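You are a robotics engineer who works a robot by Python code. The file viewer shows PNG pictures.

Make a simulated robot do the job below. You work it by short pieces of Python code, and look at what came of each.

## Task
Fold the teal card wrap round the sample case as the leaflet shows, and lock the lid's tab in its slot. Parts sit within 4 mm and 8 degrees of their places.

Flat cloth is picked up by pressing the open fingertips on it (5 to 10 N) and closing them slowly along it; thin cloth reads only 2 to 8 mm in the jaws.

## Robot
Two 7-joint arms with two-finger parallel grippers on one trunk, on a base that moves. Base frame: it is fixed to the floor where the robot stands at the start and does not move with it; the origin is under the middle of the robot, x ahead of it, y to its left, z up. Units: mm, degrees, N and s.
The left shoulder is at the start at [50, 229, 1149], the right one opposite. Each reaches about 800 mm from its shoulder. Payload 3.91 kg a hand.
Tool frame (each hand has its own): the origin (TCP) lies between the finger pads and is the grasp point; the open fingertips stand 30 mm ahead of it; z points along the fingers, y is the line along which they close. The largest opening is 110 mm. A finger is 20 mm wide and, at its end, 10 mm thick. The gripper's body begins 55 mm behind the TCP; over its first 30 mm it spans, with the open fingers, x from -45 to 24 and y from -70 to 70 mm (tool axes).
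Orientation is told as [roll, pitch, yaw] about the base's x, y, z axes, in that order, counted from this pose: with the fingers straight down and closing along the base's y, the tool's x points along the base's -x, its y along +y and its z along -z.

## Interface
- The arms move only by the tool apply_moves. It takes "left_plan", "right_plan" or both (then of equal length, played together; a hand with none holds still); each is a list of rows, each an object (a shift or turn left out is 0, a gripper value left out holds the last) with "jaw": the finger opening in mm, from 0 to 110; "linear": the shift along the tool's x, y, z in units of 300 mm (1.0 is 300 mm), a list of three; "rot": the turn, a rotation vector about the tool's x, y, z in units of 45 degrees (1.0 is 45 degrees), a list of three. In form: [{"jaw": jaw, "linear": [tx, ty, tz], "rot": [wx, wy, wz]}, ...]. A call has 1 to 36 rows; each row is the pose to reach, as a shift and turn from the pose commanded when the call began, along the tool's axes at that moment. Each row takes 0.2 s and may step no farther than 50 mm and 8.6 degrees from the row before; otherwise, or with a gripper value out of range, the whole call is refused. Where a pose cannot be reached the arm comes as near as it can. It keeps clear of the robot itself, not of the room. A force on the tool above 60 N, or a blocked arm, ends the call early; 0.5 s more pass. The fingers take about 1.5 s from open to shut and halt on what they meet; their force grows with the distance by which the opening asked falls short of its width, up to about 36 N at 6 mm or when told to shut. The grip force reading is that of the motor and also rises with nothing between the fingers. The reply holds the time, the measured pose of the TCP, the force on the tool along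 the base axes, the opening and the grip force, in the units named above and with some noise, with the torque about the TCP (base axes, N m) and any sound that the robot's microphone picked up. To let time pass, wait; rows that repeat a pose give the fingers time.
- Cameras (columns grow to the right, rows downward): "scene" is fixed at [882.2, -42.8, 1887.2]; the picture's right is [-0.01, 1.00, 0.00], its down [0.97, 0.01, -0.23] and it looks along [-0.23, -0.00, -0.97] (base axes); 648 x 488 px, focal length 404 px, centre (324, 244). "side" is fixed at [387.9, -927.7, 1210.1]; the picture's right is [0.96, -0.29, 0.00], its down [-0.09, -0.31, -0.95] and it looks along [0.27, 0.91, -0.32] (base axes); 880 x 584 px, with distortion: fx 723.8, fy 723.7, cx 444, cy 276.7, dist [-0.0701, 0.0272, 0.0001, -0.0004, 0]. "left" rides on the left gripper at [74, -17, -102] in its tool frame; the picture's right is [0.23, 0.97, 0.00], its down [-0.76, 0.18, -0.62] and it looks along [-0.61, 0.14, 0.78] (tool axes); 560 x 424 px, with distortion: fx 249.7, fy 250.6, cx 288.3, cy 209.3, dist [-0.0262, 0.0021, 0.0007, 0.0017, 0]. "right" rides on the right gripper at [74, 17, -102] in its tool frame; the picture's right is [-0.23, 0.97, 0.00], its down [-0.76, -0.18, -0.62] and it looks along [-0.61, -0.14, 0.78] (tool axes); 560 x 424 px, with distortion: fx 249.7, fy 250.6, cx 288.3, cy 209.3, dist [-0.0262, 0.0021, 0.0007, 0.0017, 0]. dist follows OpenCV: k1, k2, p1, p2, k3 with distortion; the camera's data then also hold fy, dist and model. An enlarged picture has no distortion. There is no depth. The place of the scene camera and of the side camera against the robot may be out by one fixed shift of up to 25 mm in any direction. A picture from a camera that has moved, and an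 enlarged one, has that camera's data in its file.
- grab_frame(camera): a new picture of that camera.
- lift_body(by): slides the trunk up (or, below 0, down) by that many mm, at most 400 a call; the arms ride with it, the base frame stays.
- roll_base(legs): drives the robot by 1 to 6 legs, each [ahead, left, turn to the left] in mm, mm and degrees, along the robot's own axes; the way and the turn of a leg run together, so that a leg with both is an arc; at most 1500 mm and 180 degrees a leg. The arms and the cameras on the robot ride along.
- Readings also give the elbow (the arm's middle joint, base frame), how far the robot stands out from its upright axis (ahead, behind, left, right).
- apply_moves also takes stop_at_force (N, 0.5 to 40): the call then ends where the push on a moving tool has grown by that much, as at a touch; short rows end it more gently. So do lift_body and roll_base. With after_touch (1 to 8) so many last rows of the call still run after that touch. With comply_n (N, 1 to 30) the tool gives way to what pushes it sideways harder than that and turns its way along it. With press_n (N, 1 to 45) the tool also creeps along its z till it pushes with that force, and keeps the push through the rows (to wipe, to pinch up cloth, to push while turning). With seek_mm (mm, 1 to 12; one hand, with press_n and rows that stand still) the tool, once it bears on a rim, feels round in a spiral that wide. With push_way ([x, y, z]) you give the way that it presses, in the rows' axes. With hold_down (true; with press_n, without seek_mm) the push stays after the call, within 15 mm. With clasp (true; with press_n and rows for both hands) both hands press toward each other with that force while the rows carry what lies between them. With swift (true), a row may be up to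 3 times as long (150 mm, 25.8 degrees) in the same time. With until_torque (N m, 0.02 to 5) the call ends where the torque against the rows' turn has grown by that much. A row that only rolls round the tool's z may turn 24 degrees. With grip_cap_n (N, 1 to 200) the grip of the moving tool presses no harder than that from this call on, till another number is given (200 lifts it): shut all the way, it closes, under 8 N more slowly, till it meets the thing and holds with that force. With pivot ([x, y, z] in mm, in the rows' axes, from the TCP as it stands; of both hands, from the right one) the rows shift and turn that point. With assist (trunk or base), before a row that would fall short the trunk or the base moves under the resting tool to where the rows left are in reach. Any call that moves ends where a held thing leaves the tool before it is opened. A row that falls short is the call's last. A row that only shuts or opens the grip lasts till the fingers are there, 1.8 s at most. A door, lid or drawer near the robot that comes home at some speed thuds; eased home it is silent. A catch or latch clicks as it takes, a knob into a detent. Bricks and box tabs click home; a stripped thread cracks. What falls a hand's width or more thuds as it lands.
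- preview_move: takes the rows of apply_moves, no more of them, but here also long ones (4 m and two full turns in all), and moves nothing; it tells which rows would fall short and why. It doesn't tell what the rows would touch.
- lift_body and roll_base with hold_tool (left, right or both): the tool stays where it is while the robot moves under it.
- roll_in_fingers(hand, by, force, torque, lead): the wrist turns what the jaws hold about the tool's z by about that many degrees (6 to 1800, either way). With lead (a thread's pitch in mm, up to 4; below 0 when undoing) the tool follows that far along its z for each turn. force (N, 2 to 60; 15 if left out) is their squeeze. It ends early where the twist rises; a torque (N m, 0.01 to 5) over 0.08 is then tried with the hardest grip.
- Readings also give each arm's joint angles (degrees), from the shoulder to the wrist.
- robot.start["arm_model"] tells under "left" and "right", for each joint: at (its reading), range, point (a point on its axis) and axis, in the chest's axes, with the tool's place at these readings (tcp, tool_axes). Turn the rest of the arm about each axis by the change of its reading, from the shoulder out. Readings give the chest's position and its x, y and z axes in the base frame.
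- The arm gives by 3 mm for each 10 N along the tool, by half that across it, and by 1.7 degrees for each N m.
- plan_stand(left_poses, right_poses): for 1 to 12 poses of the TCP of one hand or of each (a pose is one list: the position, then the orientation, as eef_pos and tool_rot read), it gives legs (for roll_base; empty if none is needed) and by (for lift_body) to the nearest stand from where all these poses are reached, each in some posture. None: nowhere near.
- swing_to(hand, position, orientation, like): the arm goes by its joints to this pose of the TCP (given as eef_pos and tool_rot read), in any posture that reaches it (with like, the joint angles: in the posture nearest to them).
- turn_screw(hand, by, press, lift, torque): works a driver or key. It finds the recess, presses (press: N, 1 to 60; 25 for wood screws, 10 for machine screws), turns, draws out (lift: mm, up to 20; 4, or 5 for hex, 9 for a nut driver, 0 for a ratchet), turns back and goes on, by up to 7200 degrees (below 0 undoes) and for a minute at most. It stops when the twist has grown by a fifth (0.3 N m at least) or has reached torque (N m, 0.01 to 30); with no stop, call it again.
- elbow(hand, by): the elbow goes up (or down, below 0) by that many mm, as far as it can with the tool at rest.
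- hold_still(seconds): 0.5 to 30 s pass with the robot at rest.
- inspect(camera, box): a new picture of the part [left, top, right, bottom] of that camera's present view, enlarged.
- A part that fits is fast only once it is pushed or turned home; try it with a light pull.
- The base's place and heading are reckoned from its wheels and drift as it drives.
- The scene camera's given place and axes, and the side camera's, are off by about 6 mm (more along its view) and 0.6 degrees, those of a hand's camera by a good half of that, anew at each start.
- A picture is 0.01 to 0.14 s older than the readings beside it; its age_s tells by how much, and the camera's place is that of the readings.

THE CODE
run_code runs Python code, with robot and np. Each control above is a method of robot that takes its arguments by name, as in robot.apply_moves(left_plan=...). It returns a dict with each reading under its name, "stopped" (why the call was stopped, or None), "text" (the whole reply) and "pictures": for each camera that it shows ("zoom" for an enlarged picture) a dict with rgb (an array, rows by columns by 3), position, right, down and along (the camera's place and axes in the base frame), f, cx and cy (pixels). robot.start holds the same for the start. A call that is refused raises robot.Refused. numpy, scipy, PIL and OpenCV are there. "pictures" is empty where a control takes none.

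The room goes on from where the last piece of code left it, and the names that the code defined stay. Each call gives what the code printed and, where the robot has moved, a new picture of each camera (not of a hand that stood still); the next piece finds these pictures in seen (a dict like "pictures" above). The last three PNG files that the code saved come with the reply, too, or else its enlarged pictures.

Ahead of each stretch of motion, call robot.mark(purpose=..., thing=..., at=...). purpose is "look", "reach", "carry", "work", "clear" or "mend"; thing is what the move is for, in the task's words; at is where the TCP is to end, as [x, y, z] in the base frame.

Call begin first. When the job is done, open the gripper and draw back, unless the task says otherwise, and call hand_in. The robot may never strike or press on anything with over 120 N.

Request:
begin()

```text
The code runs in /workdir/runs/start0.
time_s: 0.0
left_eef_pos: [285.7, 46.7, 1170.7]
left_tool_rot: [0.0, 0.1, -0.1]
left_wrist_force: [1.1, 0.4, 0.3]
left_moment: [0.03, 0.0, -0.05]
left_grip_width: 109.9
left_finger_force: 0.1
left_joint angles: [109.7, 21.5, -66.5, 114.3, -59.2, 108.5, -78.2]
left_elbow: [325.3, 326.6, 1256.0]
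right_eef_pos: [381.3, -291.1, 1094.7]
right_tool_rot: [0.0, 0.1, 0.1]
right_wrist_force: [-0.4, -0.3, 0.2]
right_moment: [0.0, 0.03, 0.01]
right_grip_width: 110.1
right_finger_force: 0.1
right_joint angles: [-21.0, 129.2, 30.1, 114.4, -55.2, 78.7, -141.6]
right_elbow: [138.4, -464.6, 1333.0]
trunk travel left (down, up): [-369.0, 134.0]
robot x, y, heading: [-0.8, -0.3, 0.0]
stands out: [429.0, 295.0, 389.0, 538.0]
chest position: [1.5, 0.3, 1149.7]
chest axes: [[1.0, 0.0, 0.0], [0.0, 1.0, 0.0], [0.0, 0.0, 1.0]]
at 0 s; pictures: scene, right, left, side
```

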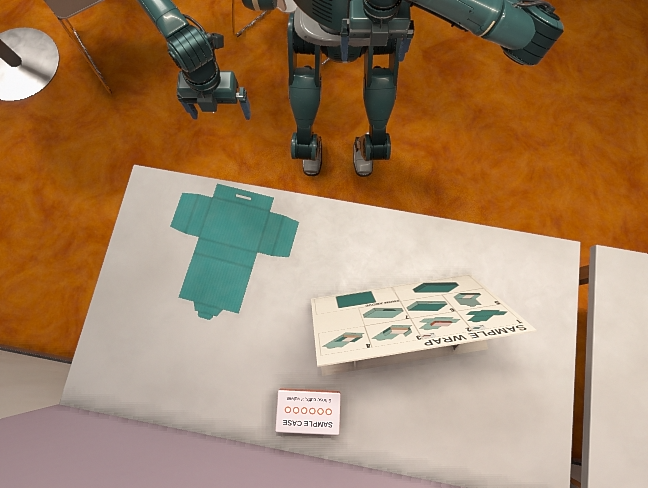

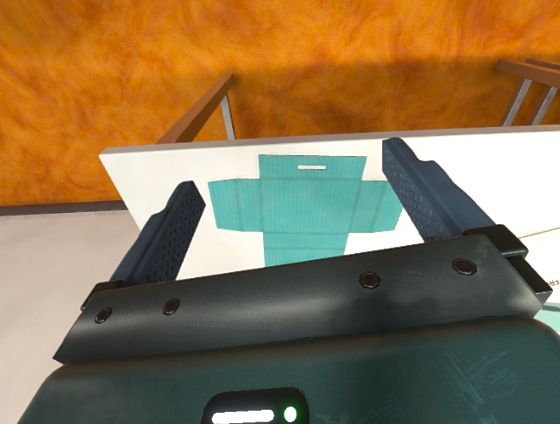

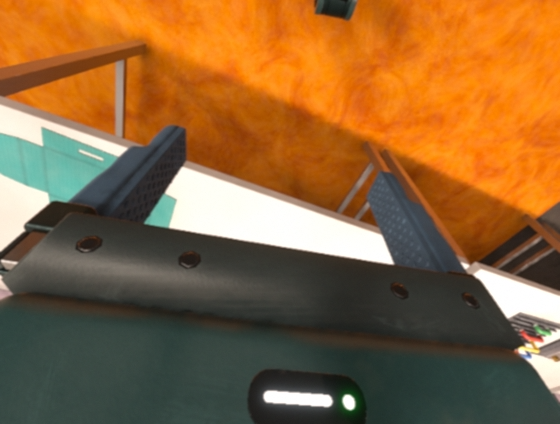

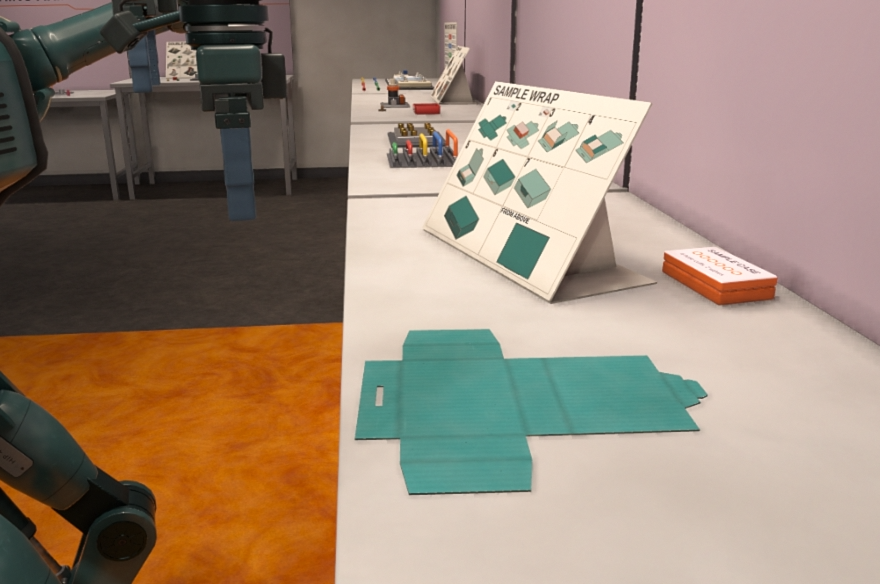

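```python
r=robot.inspect(camera="scene",box=[300,260,545,380])
from PIL import Image
Image.fromarray(r['pictures']['zoom']['rgb']).rotate(180).save('a.png')
r=robot.inspect(camera="side",box=[410,70,660,310])
Image.fromarray(r['pictures']['zoom']['rgb']).save('b.png')
print(r['text']); print({k:v for k,v in r['pictures']['zoom'].items() if k!='rgb'}, r['pictures']['zoom']['rgb'].shape)
print(robot.start.keys()); print(robot.start['arm_model'])
```

```text
2.39 times; it has an f, cx and cy of its own
{'position': array([ 387.9, -927.7, 1210.1]), 'right': array([ 0.9576, -0.288 ,  0.    ]), 'down': array([-0.0925, -0.3075, -0.947 ]), 'along': array([ 0.2727,  0.9069, -0.3211]), 'f': 1730.7, 'cx': 219.4, 'cy': 500.1, 'age_s': 0.075} (580, 880, 3)
dict_keys(['stopped', 'text', 'time_s', 'left_eef_pos', 'left_tool_rot', 'left_wrist_force', 'left_moment', 'left_grip_width', 'left_finger_force', 'left_joint angles', 'left_elbow', 'right_eef_pos', 'right_tool_rot', 'right_wrist_force', 'right_moment', 'right_grip_width', 'right_finger_force', 'right_joint angles', 'right_elbow', 'trunk travel left (down, up)', 'robot x, y, heading', 'stands out', 'chest position', 'chest axes', 'pictures', 'arm_model'])
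{'left': {'at': [109.67, 21.52, -66.45, 114.26, -59.18, 108.48, -78.19], 'range': [[-66.0, 170.0], [-23.0, 147.0], [-147.0, 147.0], [2.0, 144.0], [-164.0, 164.0], [-115.0, 115.0], [-172.0, 172.0]], 'point': [[50.0, 164.6, 0.0], [50.0, 229.0, 0.0], [131.5, 263.1, 29.1], [325.2, 325.6, 106.9], [324.1, 236.2, 147.1], [284.5, 46.9, 211.8], [284.5, 46.8, 156.8]], 'axis': [[0.0, -1.0, 0.0], [-0.3366, 0.0, 0.9417], [-0.876, -0.3668, -0.3131], [0.4465, -0.3717, -0.8139], [0.194, 0.9282, -0.3175], [0.9789, -0.2043, 0.0008], [-0.0007, 0.0007, 1.0]], 'slides': [False, False, False, False, False, False, False], 'tcp': [284.6, 46.7, 21.8], 'tool_axes': [[-1.0, -0.0004, -0.0007], [-0.0004, 1.0, -0.0007], [0.0007, -0.0007, -1.0]]}, 'right': {'at': [-20.95, 129.2, 30.07, 114.43, -55.2, 78.69, -141.65], 'range': [[-66.0, 170.0], [-23.0, 147.0], [-147.0, 147.0], [2.0, 144.0], [-164.0, 164.0], [-115.0, 115.0], [-172.0, 172.0]], 'point': [[50.0, -164.6, 0.0], [50.0, -229.0, 0.0], [71.0, -301.1, 54.9], [139.0, -462.9, 184.0], [224.8, -416.0, 176.4], [381.6, -291.8, 136.5], [381.6, -291.7, 81.5]], 'axis': [[0.0, -1.0, 0.0], [-0.9339, 0.0, 0.3576], [0.226, -0.775, 0.5902], [-0.2281, 0.547, 0.8055], [0.7688, 0.6088, -0.1957], [-0.6207, 0.784, 0.0004], [0.0, 0.0006, -1.0]], 'slides': [False, False, False, False, False, False, False], 'tcp': [381.6, -291.7, -53.5], 'tool_axes': [[-1.0, -0.0003, 0.0], [-0.0003, 1.0, 0.0006], [0.0, 0.0006, -1.0]]}}
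at 0 s; pictures: a.png, b.png
```

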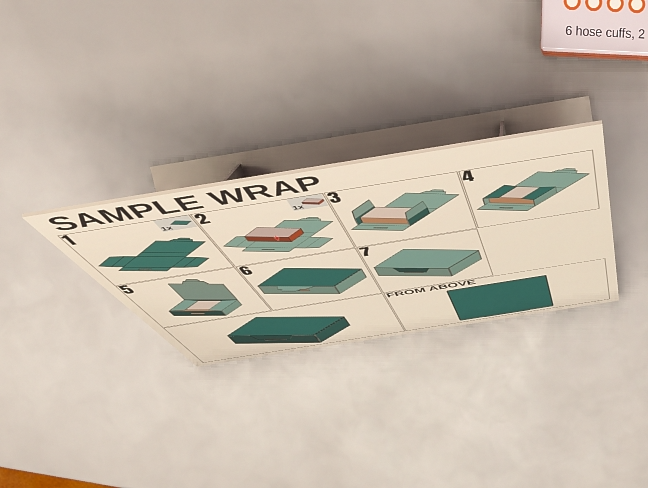

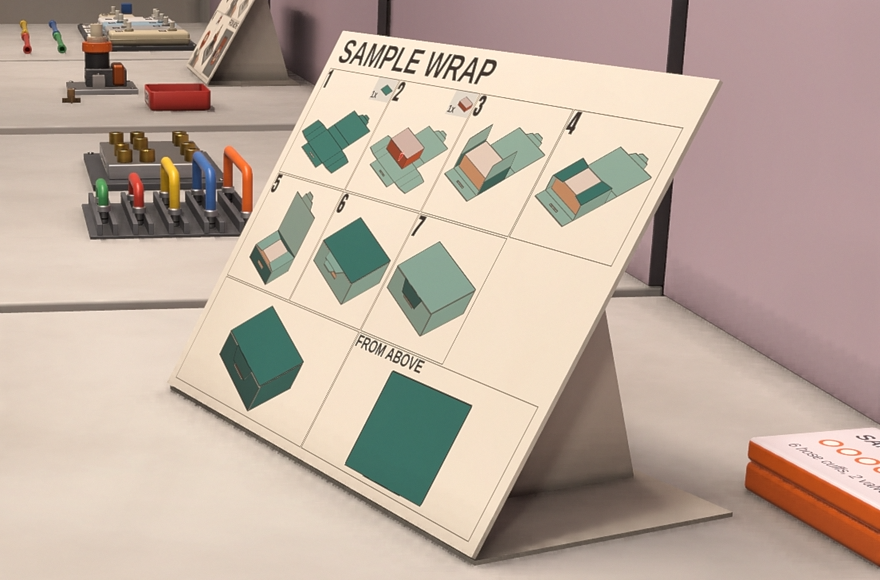

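```python
import cv2
def zoom(cam,box,name=None):
    r=robot.inspect(camera=cam,box=box); p=r['pictures']['zoom']
    if name: Image.fromarray(p['rgb']).save(name)
    return p
p1=zoom('side',[440,135,570,222],'a.png')
p2=zoom('side',[490,95,636,192],'b.png')
p3=zoom('side',[425,185,571,282],'c.png')
```

```text
at 0 s; pictures: a.png, b.png, c.png
```

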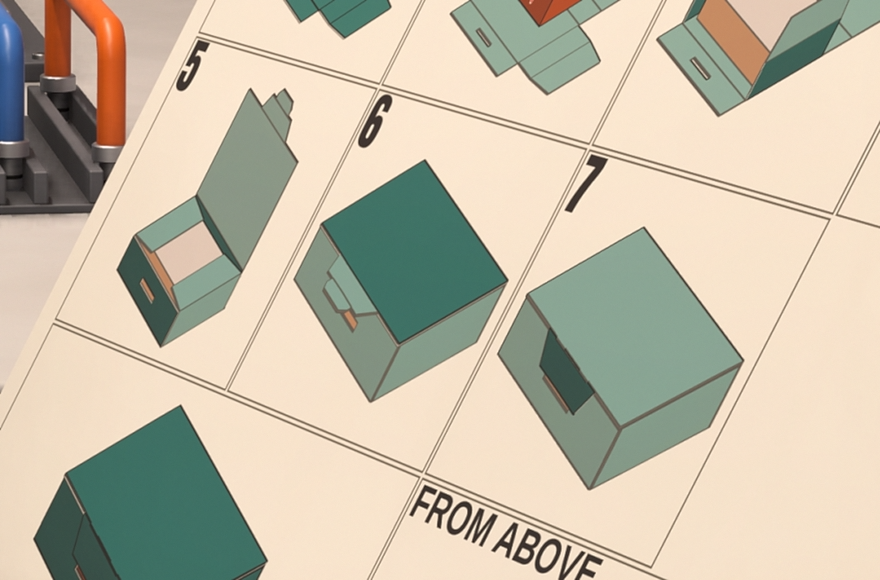

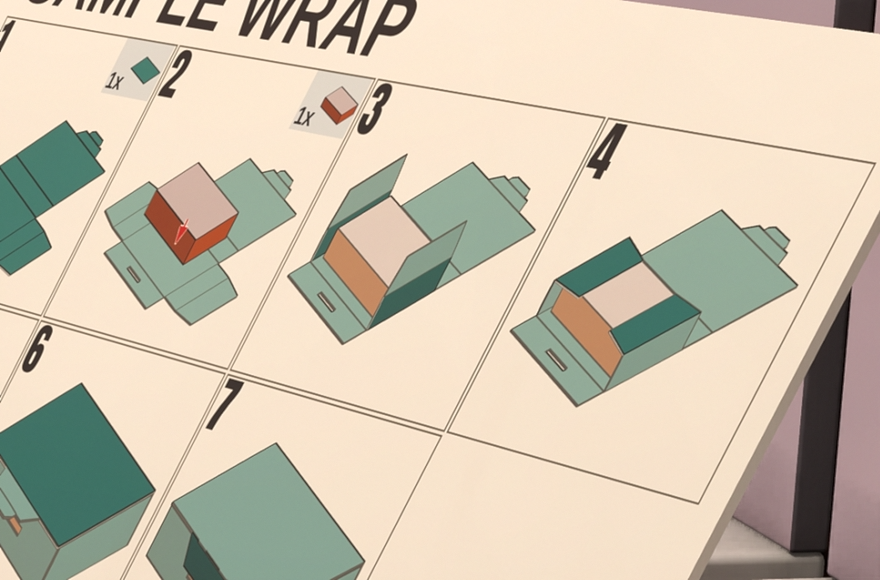

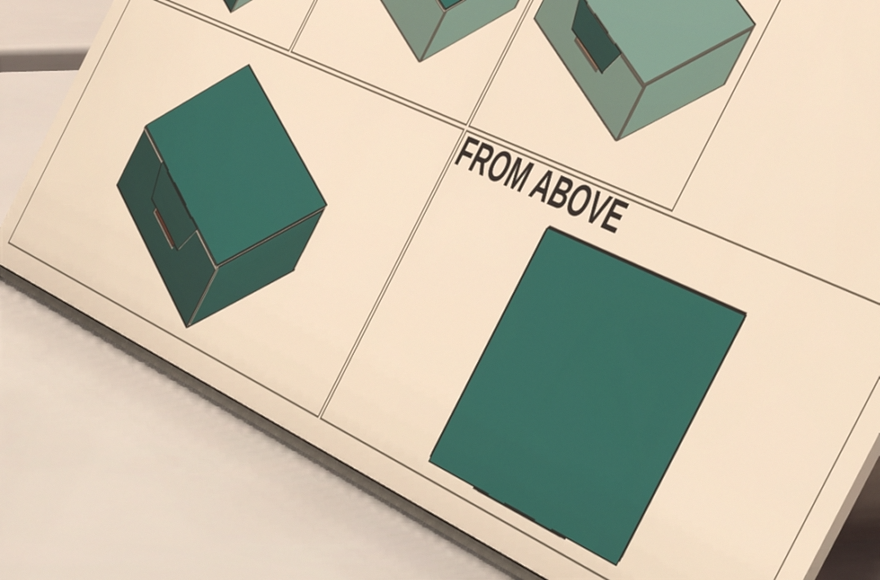

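```python
zs=zoom('scene',[135,175,335,325],'a.png')
zd=zoom('side',[345,310,720,510],'b.png')
zr=zoom('right',[195,130,415,280],'c.png')
for z in (zs,zd,zr): print({k:v for k,v in z.items() if k!='rgb'}, z['rgb'].shape)
```

```text
{'position': array([ 882.2,  -42.8, 1887.2]), 'right': array([-0.009,  1.   ,  0.   ]), 'down': array([ 0.9738,  0.0088, -0.2274]), 'along': array([-0.2274, -0.0021, -0.9738]), 'f': 1307.6, 'cx': 612.4, 'cy': 224.6, 'age_s': 0.056} (488, 648, 3)
{'position': array([ 387.9, -927.7, 1210.1]), 'right': array([ 0.9576, -0.288 ,  0.    ]), 'down': array([-0.0925, -0.3075, -0.947 ]), 'along': array([ 0.2727,  0.9069, -0.3211]), 'f': 1674.2, 'cx': 230.6, 'cy': -22.9, 'age_s': 0.075} (580, 880, 3)
{'position': array([ 305.5, -274.6, 1196.4]), 'right': array([ 0.2259,  0.9741, -0.0022]), 'down': array([ 0.7626, -0.1754,  0.6225]), 'along': array([ 0.6061, -0.1424, -0.7826]), 'f': 630.7, 'cx': 237.7, 'cy': 221.1, 'age_s': 0.025} (420, 560, 3)
at 0 s; pictures: a.png, b.png, c.png
```

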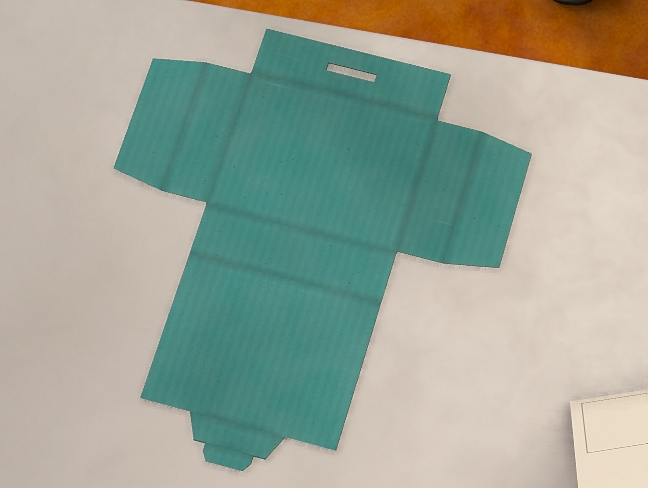

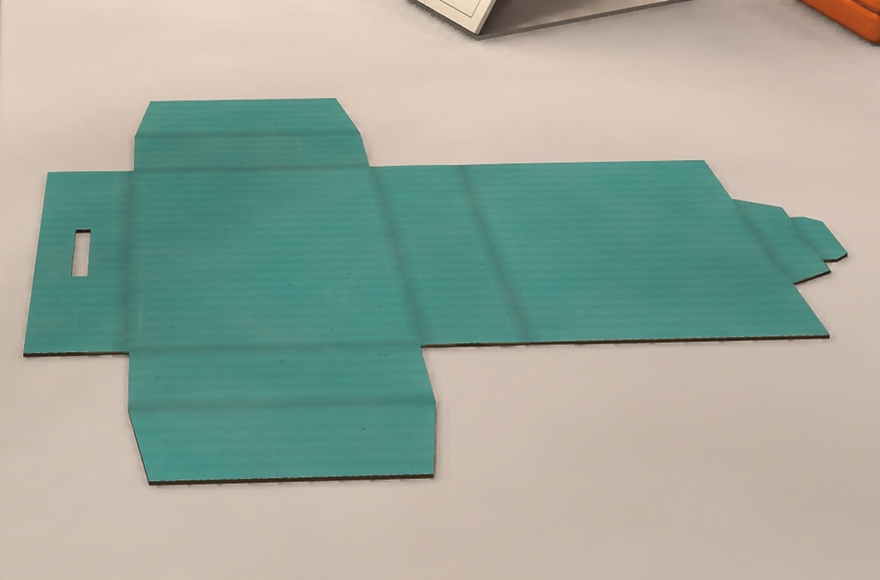

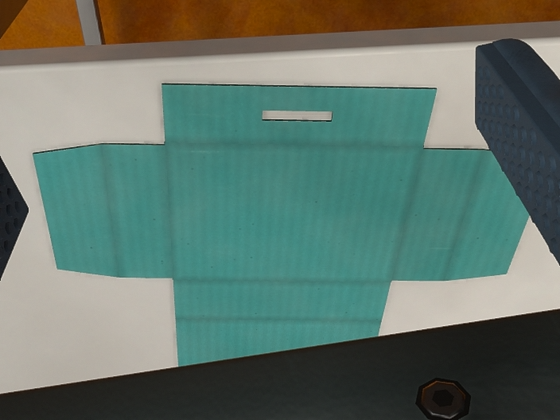

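```python
np.set_printoptions(precision=1,suppress=True,linewidth=150)
def ray(p,u,v):
    if 'dist' in p and p.get('dist') is not None:
        K=np.array([[p['f'],0,p['cx']],[0,p.get('fy',p['f']),p['cy']],[0,0,1]])
        x,y=cv2.undistortPoints(np.array([[[u,v]]],float),K,np.array(p['dist'],float))[0,0]
    else:
        x=(u-p['cx'])/p['f']; y=(v-p['cy'])/p['f']
    d=x*np.array(p['right'])+y*np.array(p['down'])+np.array(p['along'])
    return np.array(p['position'],float),d/np.linalg.norm(d)
def onz(p,u,v,z):
    o,d=ray(p,u,v); return o+d*(z-o[2])/d[2]
def tri(obs):
    A=np.zeros((3,3));b=np.zeros(3)
    rs=[ray(*o) for o in obs]
    for o,d in rs:
        M=np.eye(3)-np.outer(d,d);A+=M;b+=M@o
    X=np.linalg.solve(A,b)
    return X,[np.linalg.norm(np.cross(X-o,d)) for o,d in rs]
def proj(p,X):
    X=np.atleast_2d(np.array(X,float))-p['position']
    c=np.stack([X@p['right'],X@p['down'],X@p['along']],1)
    if 'dist' in p and p.get('dist') is not None:
        K=np.array([[p['f'],0,p['cx']],[0,p.get('fy',p['f']),p['cy']],[0,0,1]])
        return cv2.projectPoints(c,np.zeros(3),np.zeros(3),K,np.array(p['dist'],float))[0][:,0]
    return np.stack([c[:,0]/c[:,2]*p['f']+p['cx'],c[:,1]/c[:,2]*p['f']+p['cy']],1)
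pts={'frontR':((266.5,29),(23,353),(162.5,84.5)),
'frontL':((451,74),(48,172),(437,88.5)),
'baseFR':((251,73),(129,352),(165,145)),
'baseFL':((438,121),(134,171),(424,149)),
'baseBR':((206,202),(422,346),(174,278)),
'baseBL':((397,252),(370,167),(391,281)),
'flapRF':((153,58.5),(149,481),(34,153.5)),
'flapRB':((114,167.5),(433,474),(58,269)),
'flapLB':((499,267.5),(335,98),(507,273)),
'flapLF':((531.5,153.5),(150,101.5),None),
'lidR':((141,398),(829,335),None),
'lidL':((336,450),(704.5,160),None)}
for k,(a,b,c) in pts.items():
    X,e=tri([(zs,*a),(zd,*b)])
    s=f"{k} scene+side {X} {np.array(e)}"
    if c:
        X2,e2=tri([(zs,*a),(zr,*c)]); X3,e3=tri([(zd,*b),(zr,*c)]); s+=f" scene+R {X2} {np.array(e2)} side+R {X3} {np.array(e3)}"
    print(s)
zl=zoom('left',[0,100,200,250],'a.png')
zc=zoom('scene',[255,372,363,453],'b.png')
zc2=zoom('side',[645,225,791,322],'c.png')
```

```text
frontR scene+side [ 475.7 -338.7  851.2] [2.1 2.1] scene+R [ 466.9 -352.1  835.5] [9.1 9.1] side+R [ 467.6 -356.1  857.2] [8.2 8.2]
frontL scene+side [ 515.8 -181.3  854.4] [2.4 2.4] scene+R [ 508.3 -188.9  834.2] [5.9 5.9] side+R [ 507.9 -197.6  856.3] [8.8 8.8]
baseFR scene+side [ 515.9 -349.4  851. ] [3.1 3.1] scene+R [ 507.5 -362.2  838.4] [9.6 9.6] side+R [ 508.  -367.4  856.7] [8. 8.]
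baseFL scene+side [ 556.8 -190.8  853.7] [2.7 2.7] scene+R [ 550.5 -198.7  835.8] [6.4 6.4] side+R [ 549.2 -206.9  855.3] [8.2 8.2]
baseBR scene+side [ 628.8 -379.2  851.5] [4.8 4.8] scene+R [ 621.1 -389.9  842.3] [9.3 9.3] side+R [ 621.3 -396.1  855.6] [7.3 7.3]
baseBL scene+side [ 668.9 -220.3  854. ] [4. 4.] scene+R [ 663.8 -228.9  840.1] [7.8 7.8] side+R [ 661.5 -236.8  855.4] [7.5 7.5]
flapRF scene+side [ 503.2 -433.   849.6] [3.1 3.1] scene+R [ 493.9 -446.5  840.9] [10.5 10.5] side+R [ 495.  -450.8  857.1] [8. 8.]
flapRB scene+side [ 599.8 -457.8  849.8] [4.9 4.9] scene+R [ 590.9 -469.6  844.4] [11.1 11.1] side+R [ 591.3 -476.4  857.3] [7. 7.]
flapLB scene+side [ 681.1 -137.3  856.1] [3.7 3.7] scene+R [ 676.3 -142.9  839.6] [5.9 5.9] side+R [ 674.5 -151.   854.7] [8.3 8.3]
flapLF scene+side [ 584.7 -112.8  855.8] [2.7 2.7]
lidR scene+side [ 789.4 -419.6  851.5] [6.5 6.5]
lidL scene+side [ 828.8 -262.3  854.7] [6.3 6.3]
at 0 s; pictures: a.png, b.png, c.png
```

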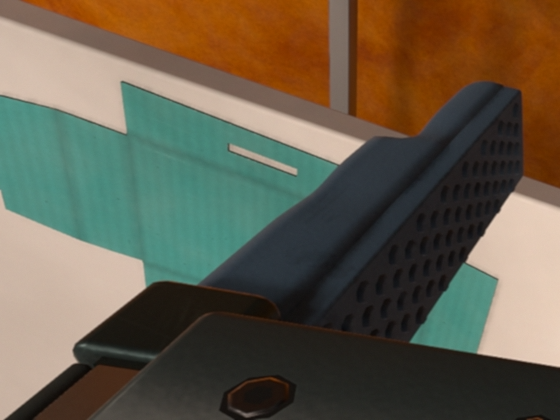

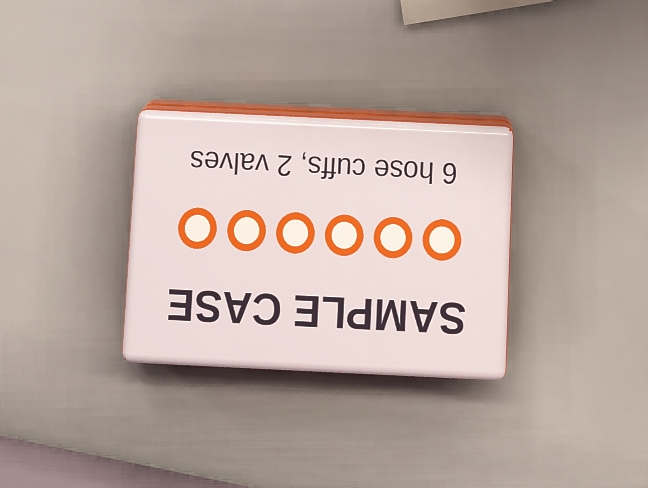

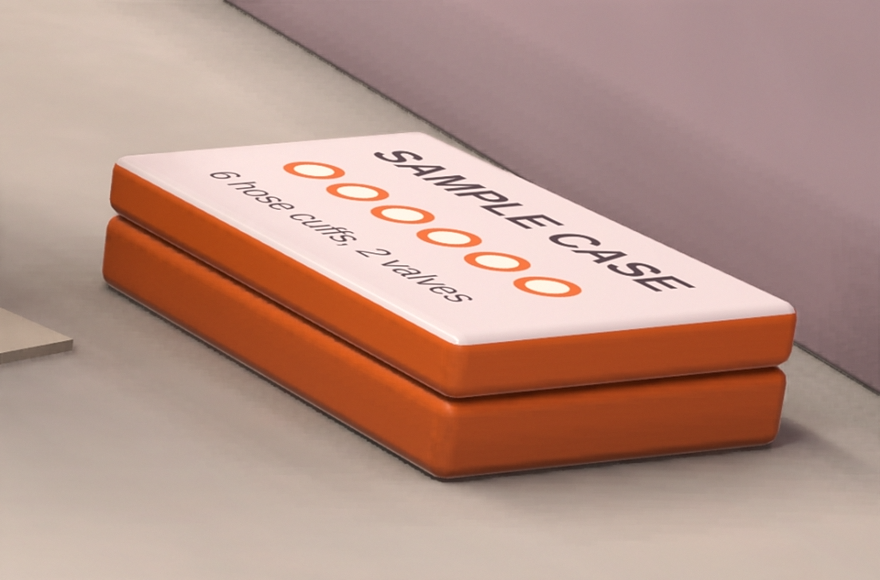

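```python
lp={'frontR':(121.5,82),'baseFR':(126.5,134),'flapRB':(5,208),'baseBR':(142,261),'flapLF':(498,279.5)}
for k,v in lp.items():
    if pts[k][2]: print(k,tri([(zl,*v),(zr,*pts[k][2])]))
cs={'nearR':((138,110),(455,346)),'nearL':((513,127),(112,160)),'farR':((122,360),(800,310)),'farL':((506,379),(420,130))}
C={}
for k,(a,b) in cs.items():
    C[k],e=tri([(zc,*a),(zc2,*b)]);print(k,C[k],e)
print(np.linalg.norm(C['nearR']-C['nearL']),np.linalg.norm(C['nearR']-C['farR']),np.linalg.norm(C['nearL']-C['farL']))
zt=zoom('side',[640,350,730,440],'a.png')
zt2=zoom('scene',[165,262,273,343],'b.png')
zt3=zoom('scene',[190,170,298,251],'c.png')
```

```text
frontR (array([ 456.9, -357.2,  854. ]), [np.float64(2.9071341306525773), np.float64(2.907134130652435)])
baseFR (array([ 496. , -367.7,  854.8]), [np.float64(3.488393477565612), np.float64(3.488393477565511)])
flapRB (array([ 577. , -473. ,  858.3]), [np.float64(3.4481901609811536), np.float64(3.4481901609812886)])
baseBR (array([ 605.4, -393.6,  858.4]), [np.float64(2.6896989579911903), np.float64(2.6896989579908825)])
nearR [1006.9 -153.4  889. ] [np.float64(6.515840179059094), np.float64(6.515840179058808)]
nearL [1011.6   -6.7  891.4] [np.float64(6.332763204174889), np.float64(6.33276320417472)]
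farR [1097.9 -157.1  889.6] [np.float64(7.44167586113336), np.float64(7.441675861133048)]
farL [1102.4   -9.9  892.4] [np.float64(6.955625579824754), np.float64(6.955625579824704)]
146.83891306380215 91.02815411996794 90.91861819311133
at 0 s; pictures: a.png, b.png, c.png
```

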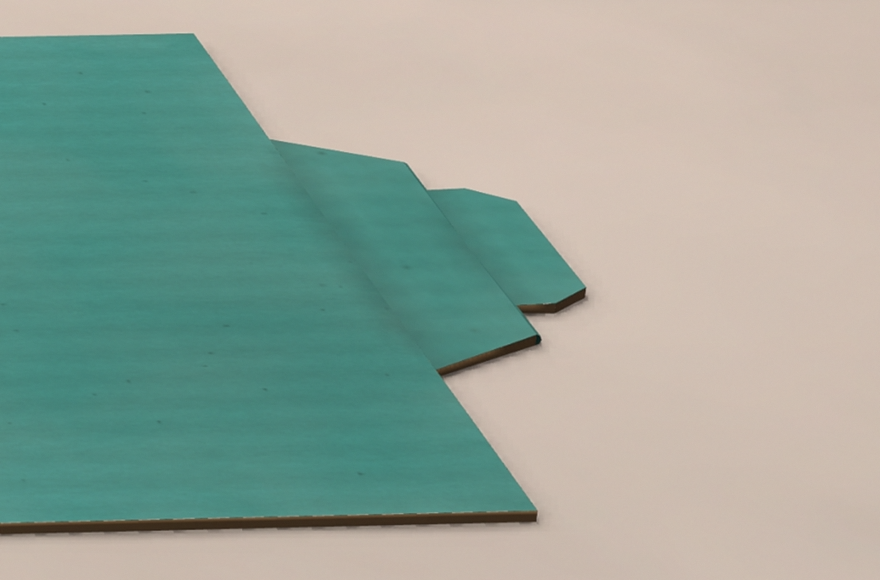

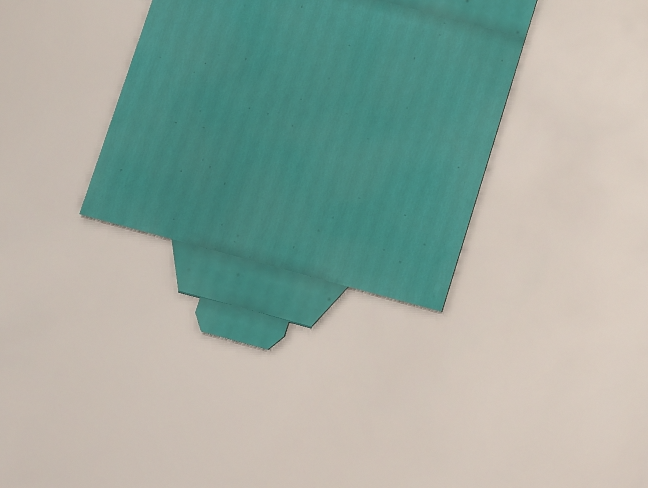

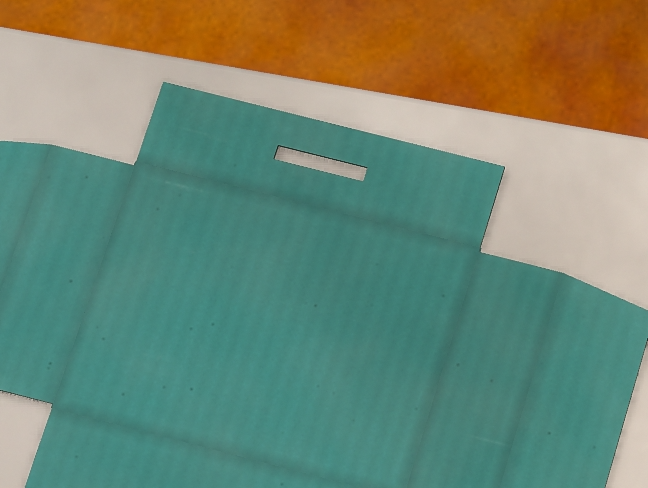

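```python
Z=852.5
P={k:onz(zs,*v[0],Z) for k,v in pts.items()}
c0=(P['baseFR']+P['baseFL']+P['baseBR']+P['baseBL'])/4
ex=(P['lidR']+P['lidL']-P['frontR']-P['frontL']);ex/=np.linalg.norm(ex);ey=np.cross([0,0,1],ex)
print(c0,np.degrees(np.arctan2(ex[1],ex[0])))
def L(X): return np.array([(X-c0)@ex,(X-c0)@ey])
for k in P: print(k,L(P[k]))
for n,uv in {'lidR':(80,213),'tab0R':(172,239),'tab1R':(178,292),'neckR':(200,297),'earR':(195,312),'tipR':(201,333),'tipL':(269,349),'earL':(285,336),'neckL':(289,321.5),'tab1L':(311,327.5),'tab0L':(348,287),'lidL':(442,312),'crease':(500,32)}.items(): print(n,L(onz(zt2,*uv,Z)))
for n,uv in {'fR':(163.5,82),'fL':(504.5,166.5),'s1':(278,145.5),'s2':(367.5,167.5),'s3':(363.5,181.5),'s4':(274,159.5),'cR':(134,164.5),'cL':(481,251.5),'sideRc':(50,144),'sideLc':(564,273),'fcrease':(300,203),'Rcrease':(95,283),'Lcrease':(444,370),'Bcrease':(200,444),'tableEdge1':(0,27),'tableEdge2':(647,137)}.items(): print(n,L(onz(zt3,*uv,Z)))
sc=robot.start['pictures']['scene']; sd=robot.start['pictures']['side']
print({k:v for k,v in sd.items() if k!='rgb'})
for n,uv in {'tR':(134,164),'tL':(580,241),'tfarR':(59,404),'wall':(465,487)}.items(): print(n,onz(sc,*uv,850),L(onz(sc,*uv,850)))
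for n,(a,b) in {'leafTopR':((318,366),(651,102)),'leafTopL':((535.5,329.5),(495,82)),'leafBotR':((311,298),(549.5,301)),'leafBotL':((468,275),(423,229)),'footR':((322,376),(657,282))}.items(): print(n,tri([(sc,*a),(sd,*b)]))
```

```text
[ 589.1 -283.5  852.5] -14.089211129344184
frontR [-98.4 -80.7]
frontL [-99.2  80.8]
baseFR [-57.9 -81.1]
baseFL [-57.   81.9]
baseBR [ 57.1 -81.8]
baseBL [57.8 81. ]
flapRF [ -49.4 -164.5]
flapRB [  48.4 -164.3]
flapLB [ 49.3 164.3]
flapLF [-49.5 164.2]
lidR [221.3 -80.3]
lidL [221.2  80.5]
lidR [221.  -80.9]
tab0R [221.6 -39.5]
tab1R [242.  -29.8]
neckR [241.7 -20.2]
earR [248.2 -20.2]
tipR [255.8 -14.9]
tipL [254.9  14.8]
earL [248.1  19.7]
neckL [241.9  19.4]
tab1L [242.   29.2]
tab0L [221.9  39.1]
lidL [221.9  80.6]
crease [101.2  69.2]
fR [-98.8 -80.8]
fL [-98.9  80.6]
s1 [-82.7 -21.2]
s2 [-82.9  21. ]
s3 [-76.1  21.2]
s4 [-75.9 -21. ]
cR [-57.7 -81.4]
cL [-57.7  81.7]
sideRc [ -57.4 -121.1]
sideLc [-57.4 120.3]
fcrease [-59.1  -3.5]
Rcrease [ -0.2 -80.7]
Lcrease [-1.  81.3]
Bcrease [ 58.2 -12.8]
tableEdge1 [-105.4 -161.4]
tableEdge2 [-128.7  139. ]
{'position': array([ 387.9, -927.7, 1210.1]), 'right': array([ 1. , -0.3,  0. ]), 'down': array([-0.1, -0.3, -0.9]), 'along': array([ 0.3,  0.9, -0.3]), 'f': 723.8, 'cx': 444.0, 'cy': 276.7, 'fy': 723.7, 'dist': array([-0.1,  0. ,  0. , -0. ,  0. ]), 'model': 'radial', 'age_s': 0.075}
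tR [ 417.4 -572.8  850. ] [ -96.1 -322.4]
tL [625.8 631.7 850. ] [-187.3  896.5]
tfarR [1042.6 -681.5  850. ] [ 536.7 -275.7]
wall [1214.4  286.4  850. ] [467.7 705. ]
leafTopR (array([ 936. ,  -56.2, 1122.5]), [np.float64(5.44719503991746), np.float64(5.447195039917815)])
leafTopL (array([ 865.4,  346.4, 1125.4]), [np.float64(2.7108216403930743), np.float64(2.7108216403932412)])
leafBotR (array([788.3, -79.2, 861.1]), [np.float64(5.5849839181652765), np.float64(5.584983918165304)])
leafBotL (array([722.5, 323.4, 864.6]), [np.float64(1.0815164017809735), np.float64(1.0815164017809098)])
footR (array([976.3, -49.9, 859.4]), [np.float64(5.63992295198634), np.float64(5.639922951986244)])
at 0 s; pictures: none, as the robot has not moved
```

```python
def zoomup(cam,box,crop,scale,name):
    p=zoom(cam,box)
    im=Image.fromarray(p['rgb']).crop(crop); im=im.resize((im.width*scale,im.height*scale),Image.BICUBIC); im.save(name); return p
im=Image.fromarray(p2['rgb'])
im.crop((280,140,550,355)).resize((1080,860),Image.BICUBIC).save('a.png')
im.crop((500,200,810,415)).resize((1240,860),Image.BICUBIC).save('b.png')
Image.fromarray(p1['rgb']).crop((100,80,320,355)).resize((880,1100),Image.BICUBIC).save('c.png')
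```

```text
at 0 s; pictures: a.png, b.png, c.png
```

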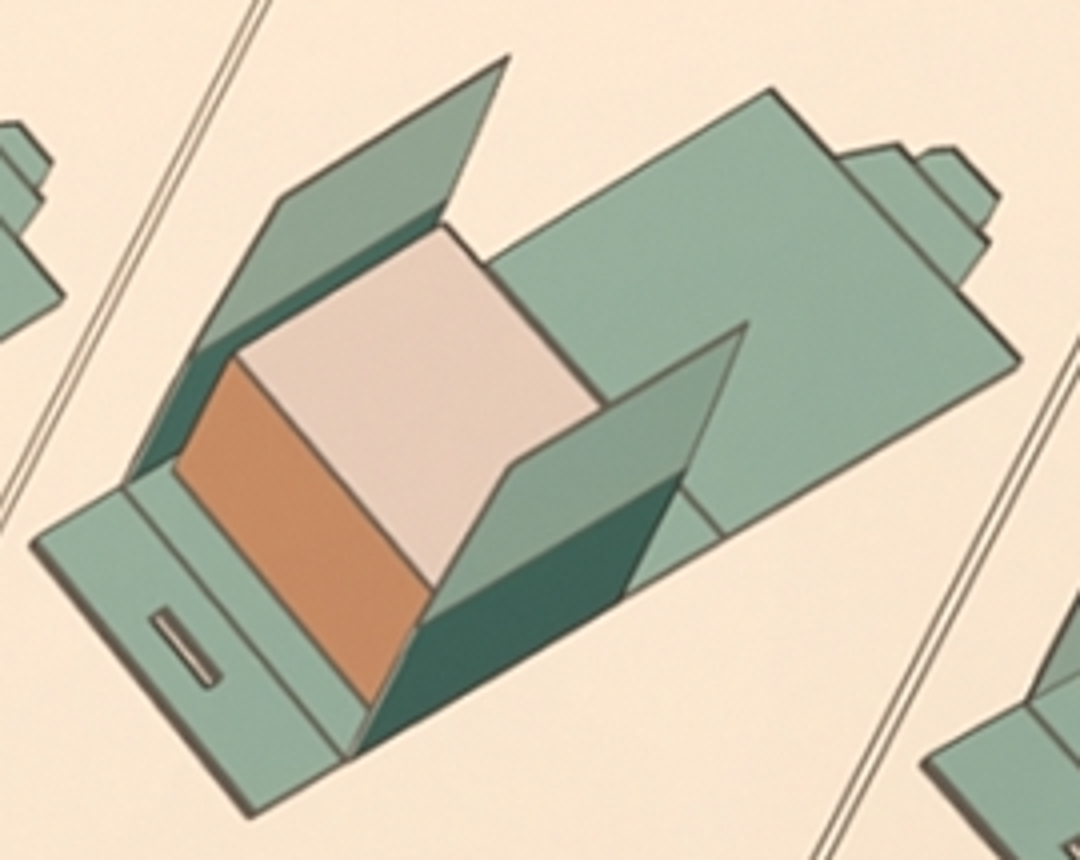

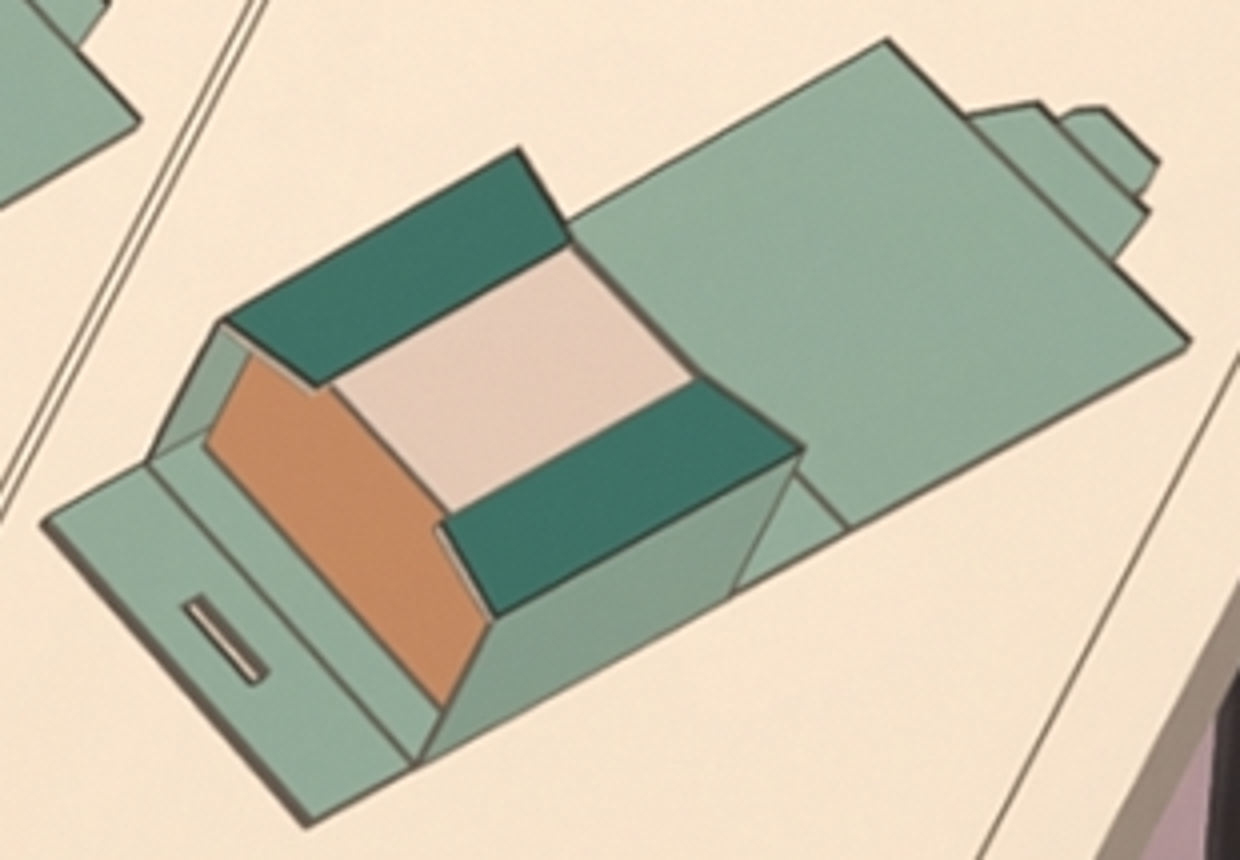

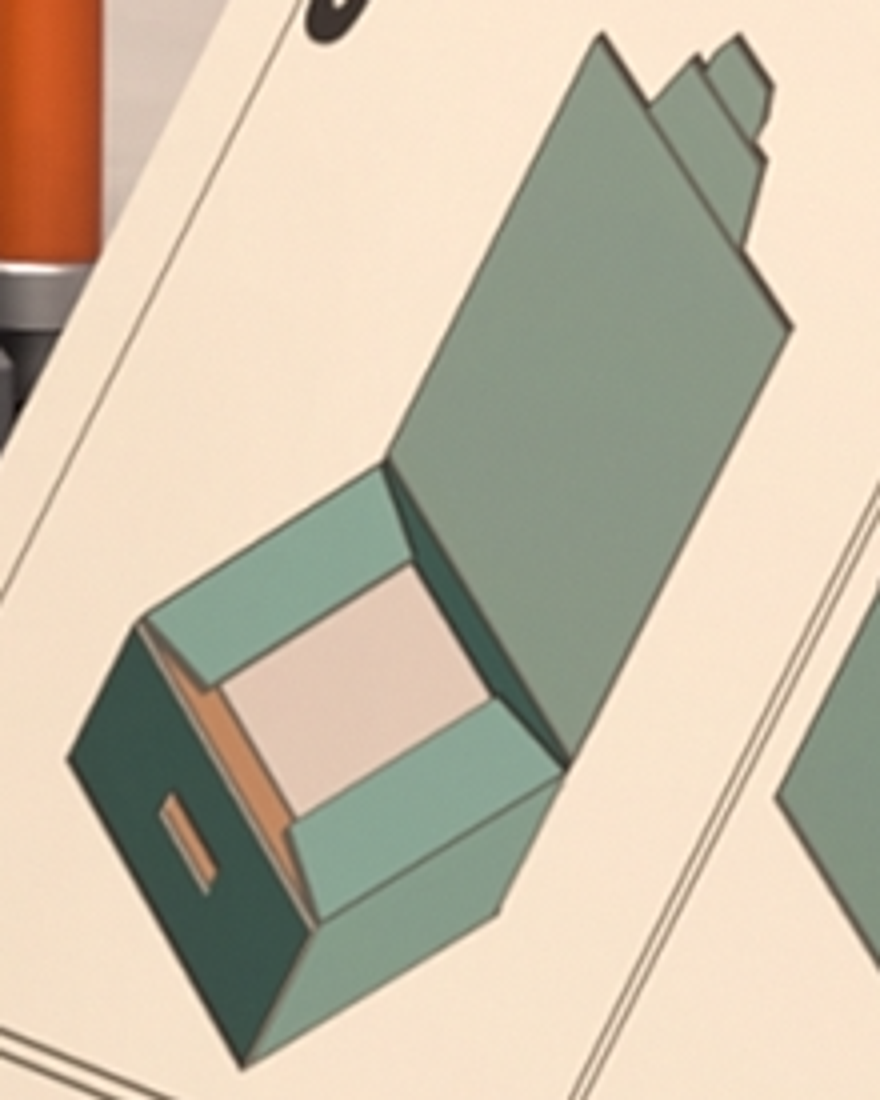

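```python
def dlt(X,x):
    X=np.array(X,float);x=np.array(x,float)
    from scipy.optimize import least_squares
    A=np.c_[X,np.ones(len(X))]
    M=np.linalg.lstsq(A,x,rcond=None)[0].T
    def f(q):
        Pm=np.vstack([q[:8].reshape(2,4),np.r_[q[8:]*1e-4,1]]);y=A@Pm.T
        return np.r_[(y[:,:2]/y[:,2:]-x).ravel(),q[8:]*0.3]
    s=least_squares(f,np.r_[M.ravel(),0,0,0]);q=s.x
    return np.vstack([q[:8].reshape(2,4),np.r_[q[8:]*1e-4,1]]),s.fun
def back(Pm,uv,z):
    H=np.c_[Pm[:,0],Pm[:,1],Pm[:,2]*z+Pm[:,3]];y=np.linalg.solve(H,[*uv,1]);return y[:2]/y[2]
Pm,res=dlt([(-99,81,0),(-99,-81,0),(-57.5,81,0),(-57.5,-81,0),(221.5,81,0),(221.5,-81,0),(101.5,-81,0),(-49.3,81,83),(49.3,81,83),(-49.3,-81,83),(49.3,-81,83)],
 [(34,541),(253,814),(124,486),(346,760),(771,89),(1022,358),(724,537),(279,200),(510,55),(510,466),(748,322)])
print(res)
print('bottom FL',back(Pm,(174,467),0))
for h in (34,36,37,38,39): print(h,back(Pm,(235,353),h),back(Pm,(443,223),h),back(Pm,(605,406),h),back(Pm,(432,592),h))
print('knee',tri([(sc,305,147),(sd,118,528)]))
zoom('scene',[240,0,460,185],'a.png'); zoom('side',[0,0,440,584],'b.png')
```

```text
[-0.3  1.7 -1.9  0.6  1.2  0.3  0.7 -1.8 -0.3 -0.9  0.2  1.7  0.4 -1.6  1.3 -1.3 -1.9  0.3  0.1  0.3  0.5  0.6 -0.5  0.6 -0.5]
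bottom FL [-38.2  76.6]
34 [-36.4  75.9] [54.7 76.2] [ 55.3 -34.9] [-37.4 -66.8]
36 [-39.  74.] [52.1 74.3] [ 52.7 -36.7] [-40.  -68.6]
37 [-40.3  73.1] [50.8 73.4] [ 51.3 -37.6] [-41.2 -69.5]
38 [-41.6  72.2] [49.5 72.5] [ 50.  -38.5] [-42.5 -70.5]
39 [-42.9  71.2] [48.2 71.5] [ 48.7 -39.4] [-43.8 -71.4]
knee (array([ 228.3, -111.5,  624.3]), [np.float64(18.44219477544426), np.float64(18.442194775444285)])
at 0 s; pictures: a.png, b.png
```

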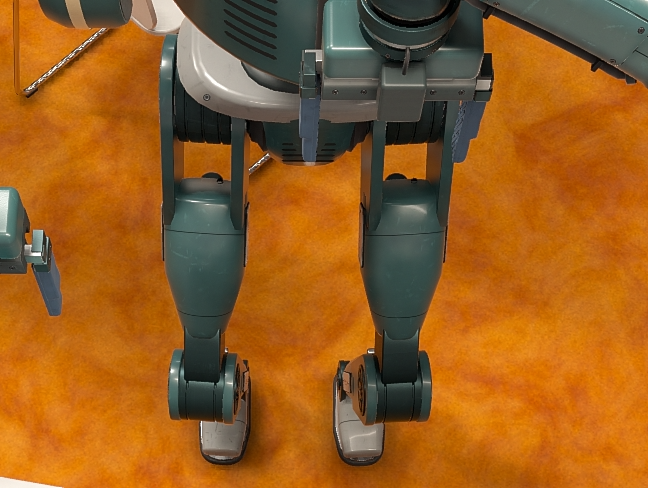

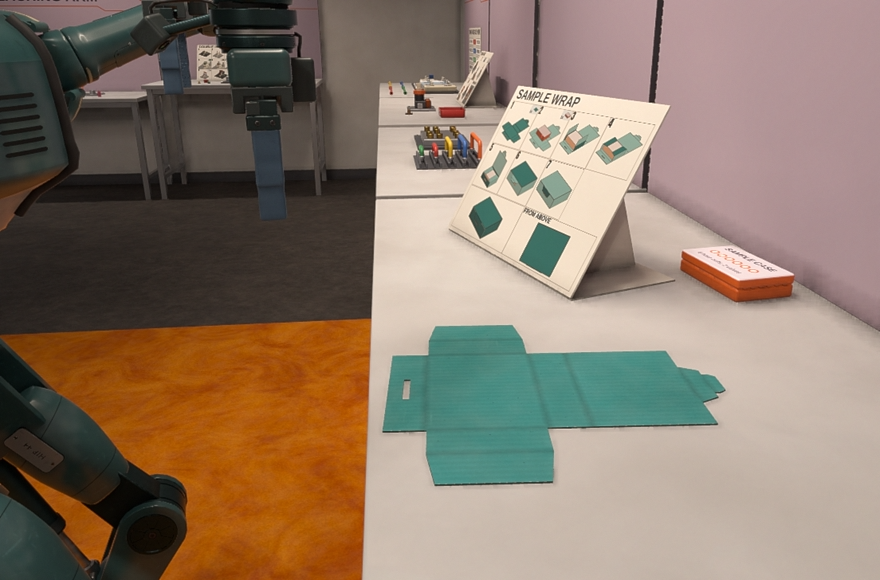

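```python
from scipy.spatial.transform import Rotation as Rot, Slerp
from scipy.optimize import least_squares
R0=np.diag([-1.,1,-1])
def rpy2R(r): return Rot.from_euler('xyz',r,degrees=True).as_matrix()@R0
def R2rpy(R): return Rot.from_matrix(R@R0).as_euler('xyz',degrees=True)
AM=robot.start['arm_model']
def fk(h,q):
    m=AM[h];R=np.eye(3);t=np.zeros(3);Ps=[]
    for i in range(7):
        p=np.array(m['point'][i]);a=np.array(m['axis'][i]);a=a/np.linalg.norm(a)
        Ps.append(R@p+t)
        Ri=Rot.from_rotvec(a*np.radians(q[i]-m['at'][i])).as_matrix()
        t=t+R@(p-Ri@p);R=R@Ri
    return R@np.array(m['tcp'])+t,R@np.array(m['tool_axes']).T,np.array(Ps)
q=list(AM['right']['at']);q[3]=2
p,R,Ps=fk('right',q);print(np.linalg.norm(Ps[5]-Ps[1]),np.linalg.norm(p-Ps[5]))
for yaw in (88,-92):
    print(yaw,'R',robot.plan_stand(right_poses=[[1043,-97,890,0,0,yaw],[1043,-97,960,0,0,yaw]])['text'])
    print(yaw,'L',robot.plan_stand(left_poses=[[1043,-97,890,0,0,yaw],[1043,-97,960,0,0,yaw]])['text'])
    print(yaw,'R both',robot.plan_stand(right_poses=[[1043,-97,890,0,0,yaw],[1043,-97,960,0,0,yaw],[585,-300,890,0,0,yaw-12]])['text'])
for n,a,b in (('tipR',(201,333),(586,288)),('tipL',(269,349),(517,201)),('tab1R',(178,292),(538,335)),('tab1L',(311,327.5),(407,163)),('tab0R',(172,239),(439,371)),('lidR',(80,213),(537,512))): print(n,tri([(zt2,*a),(zt,*b)]))
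zoom('side',[170,130,316,227],'a.png');zoom('right',[370,125,470,200],'b.png');zoom('scene',[165,55,273,136],'c.png')
```

```text
610.557356361481 190.00002631578766
88 R legs: [[300.0, 0.0, 0.0], [0.0, 0.0, 60.0]]
by: 0.0
88 L legs: [[300.0, 0.0, 0.0], [0.0, 0.0, -90.0]]
by: 0.0
88 R both legs: [[300.0, 0.0, 0.0], [0.0, 0.0, 60.0]]
by: 0.0
-92 R legs: [[300.0, 0.0, 0.0], [0.0, 0.0, 60.0]]
by: 0.0
-92 L legs: [[300.0, 0.0, 0.0], [0.0, 0.0, -90.0]]
by: 0.0
-92 R both legs: [[300.0, 0.0, 0.0], [0.0, 0.0, 60.0]]
by: 0.0
tipR (array([ 838.7, -364. ,  852.8]), [np.float64(6.267503201374163), np.float64(6.267503201374516)])
tipL (array([ 845.5, -334.9,  853.5]), [np.float64(6.728969005716437), np.float64(6.728969005716686)])
tab1R (array([ 821.7, -375.1,  852.7]), [np.float64(6.249076544264828), np.float64(6.249076544264666)])
tab1L (array([ 836.2, -317.5,  853.7]), [np.float64(6.35299970950435), np.float64(6.352999709504463)])
tab0R (array([ 799.8, -379.7,  852.3]), [np.float64(6.62248808548606), np.float64(6.62248808548586)])
lidR (array([ 789.1, -420.1,  851.8]), [np.float64(6.65054268455476), np.float64(6.650542684554801)])
at 0 s; pictures: scene, side, a.png, b.png, c.png
```

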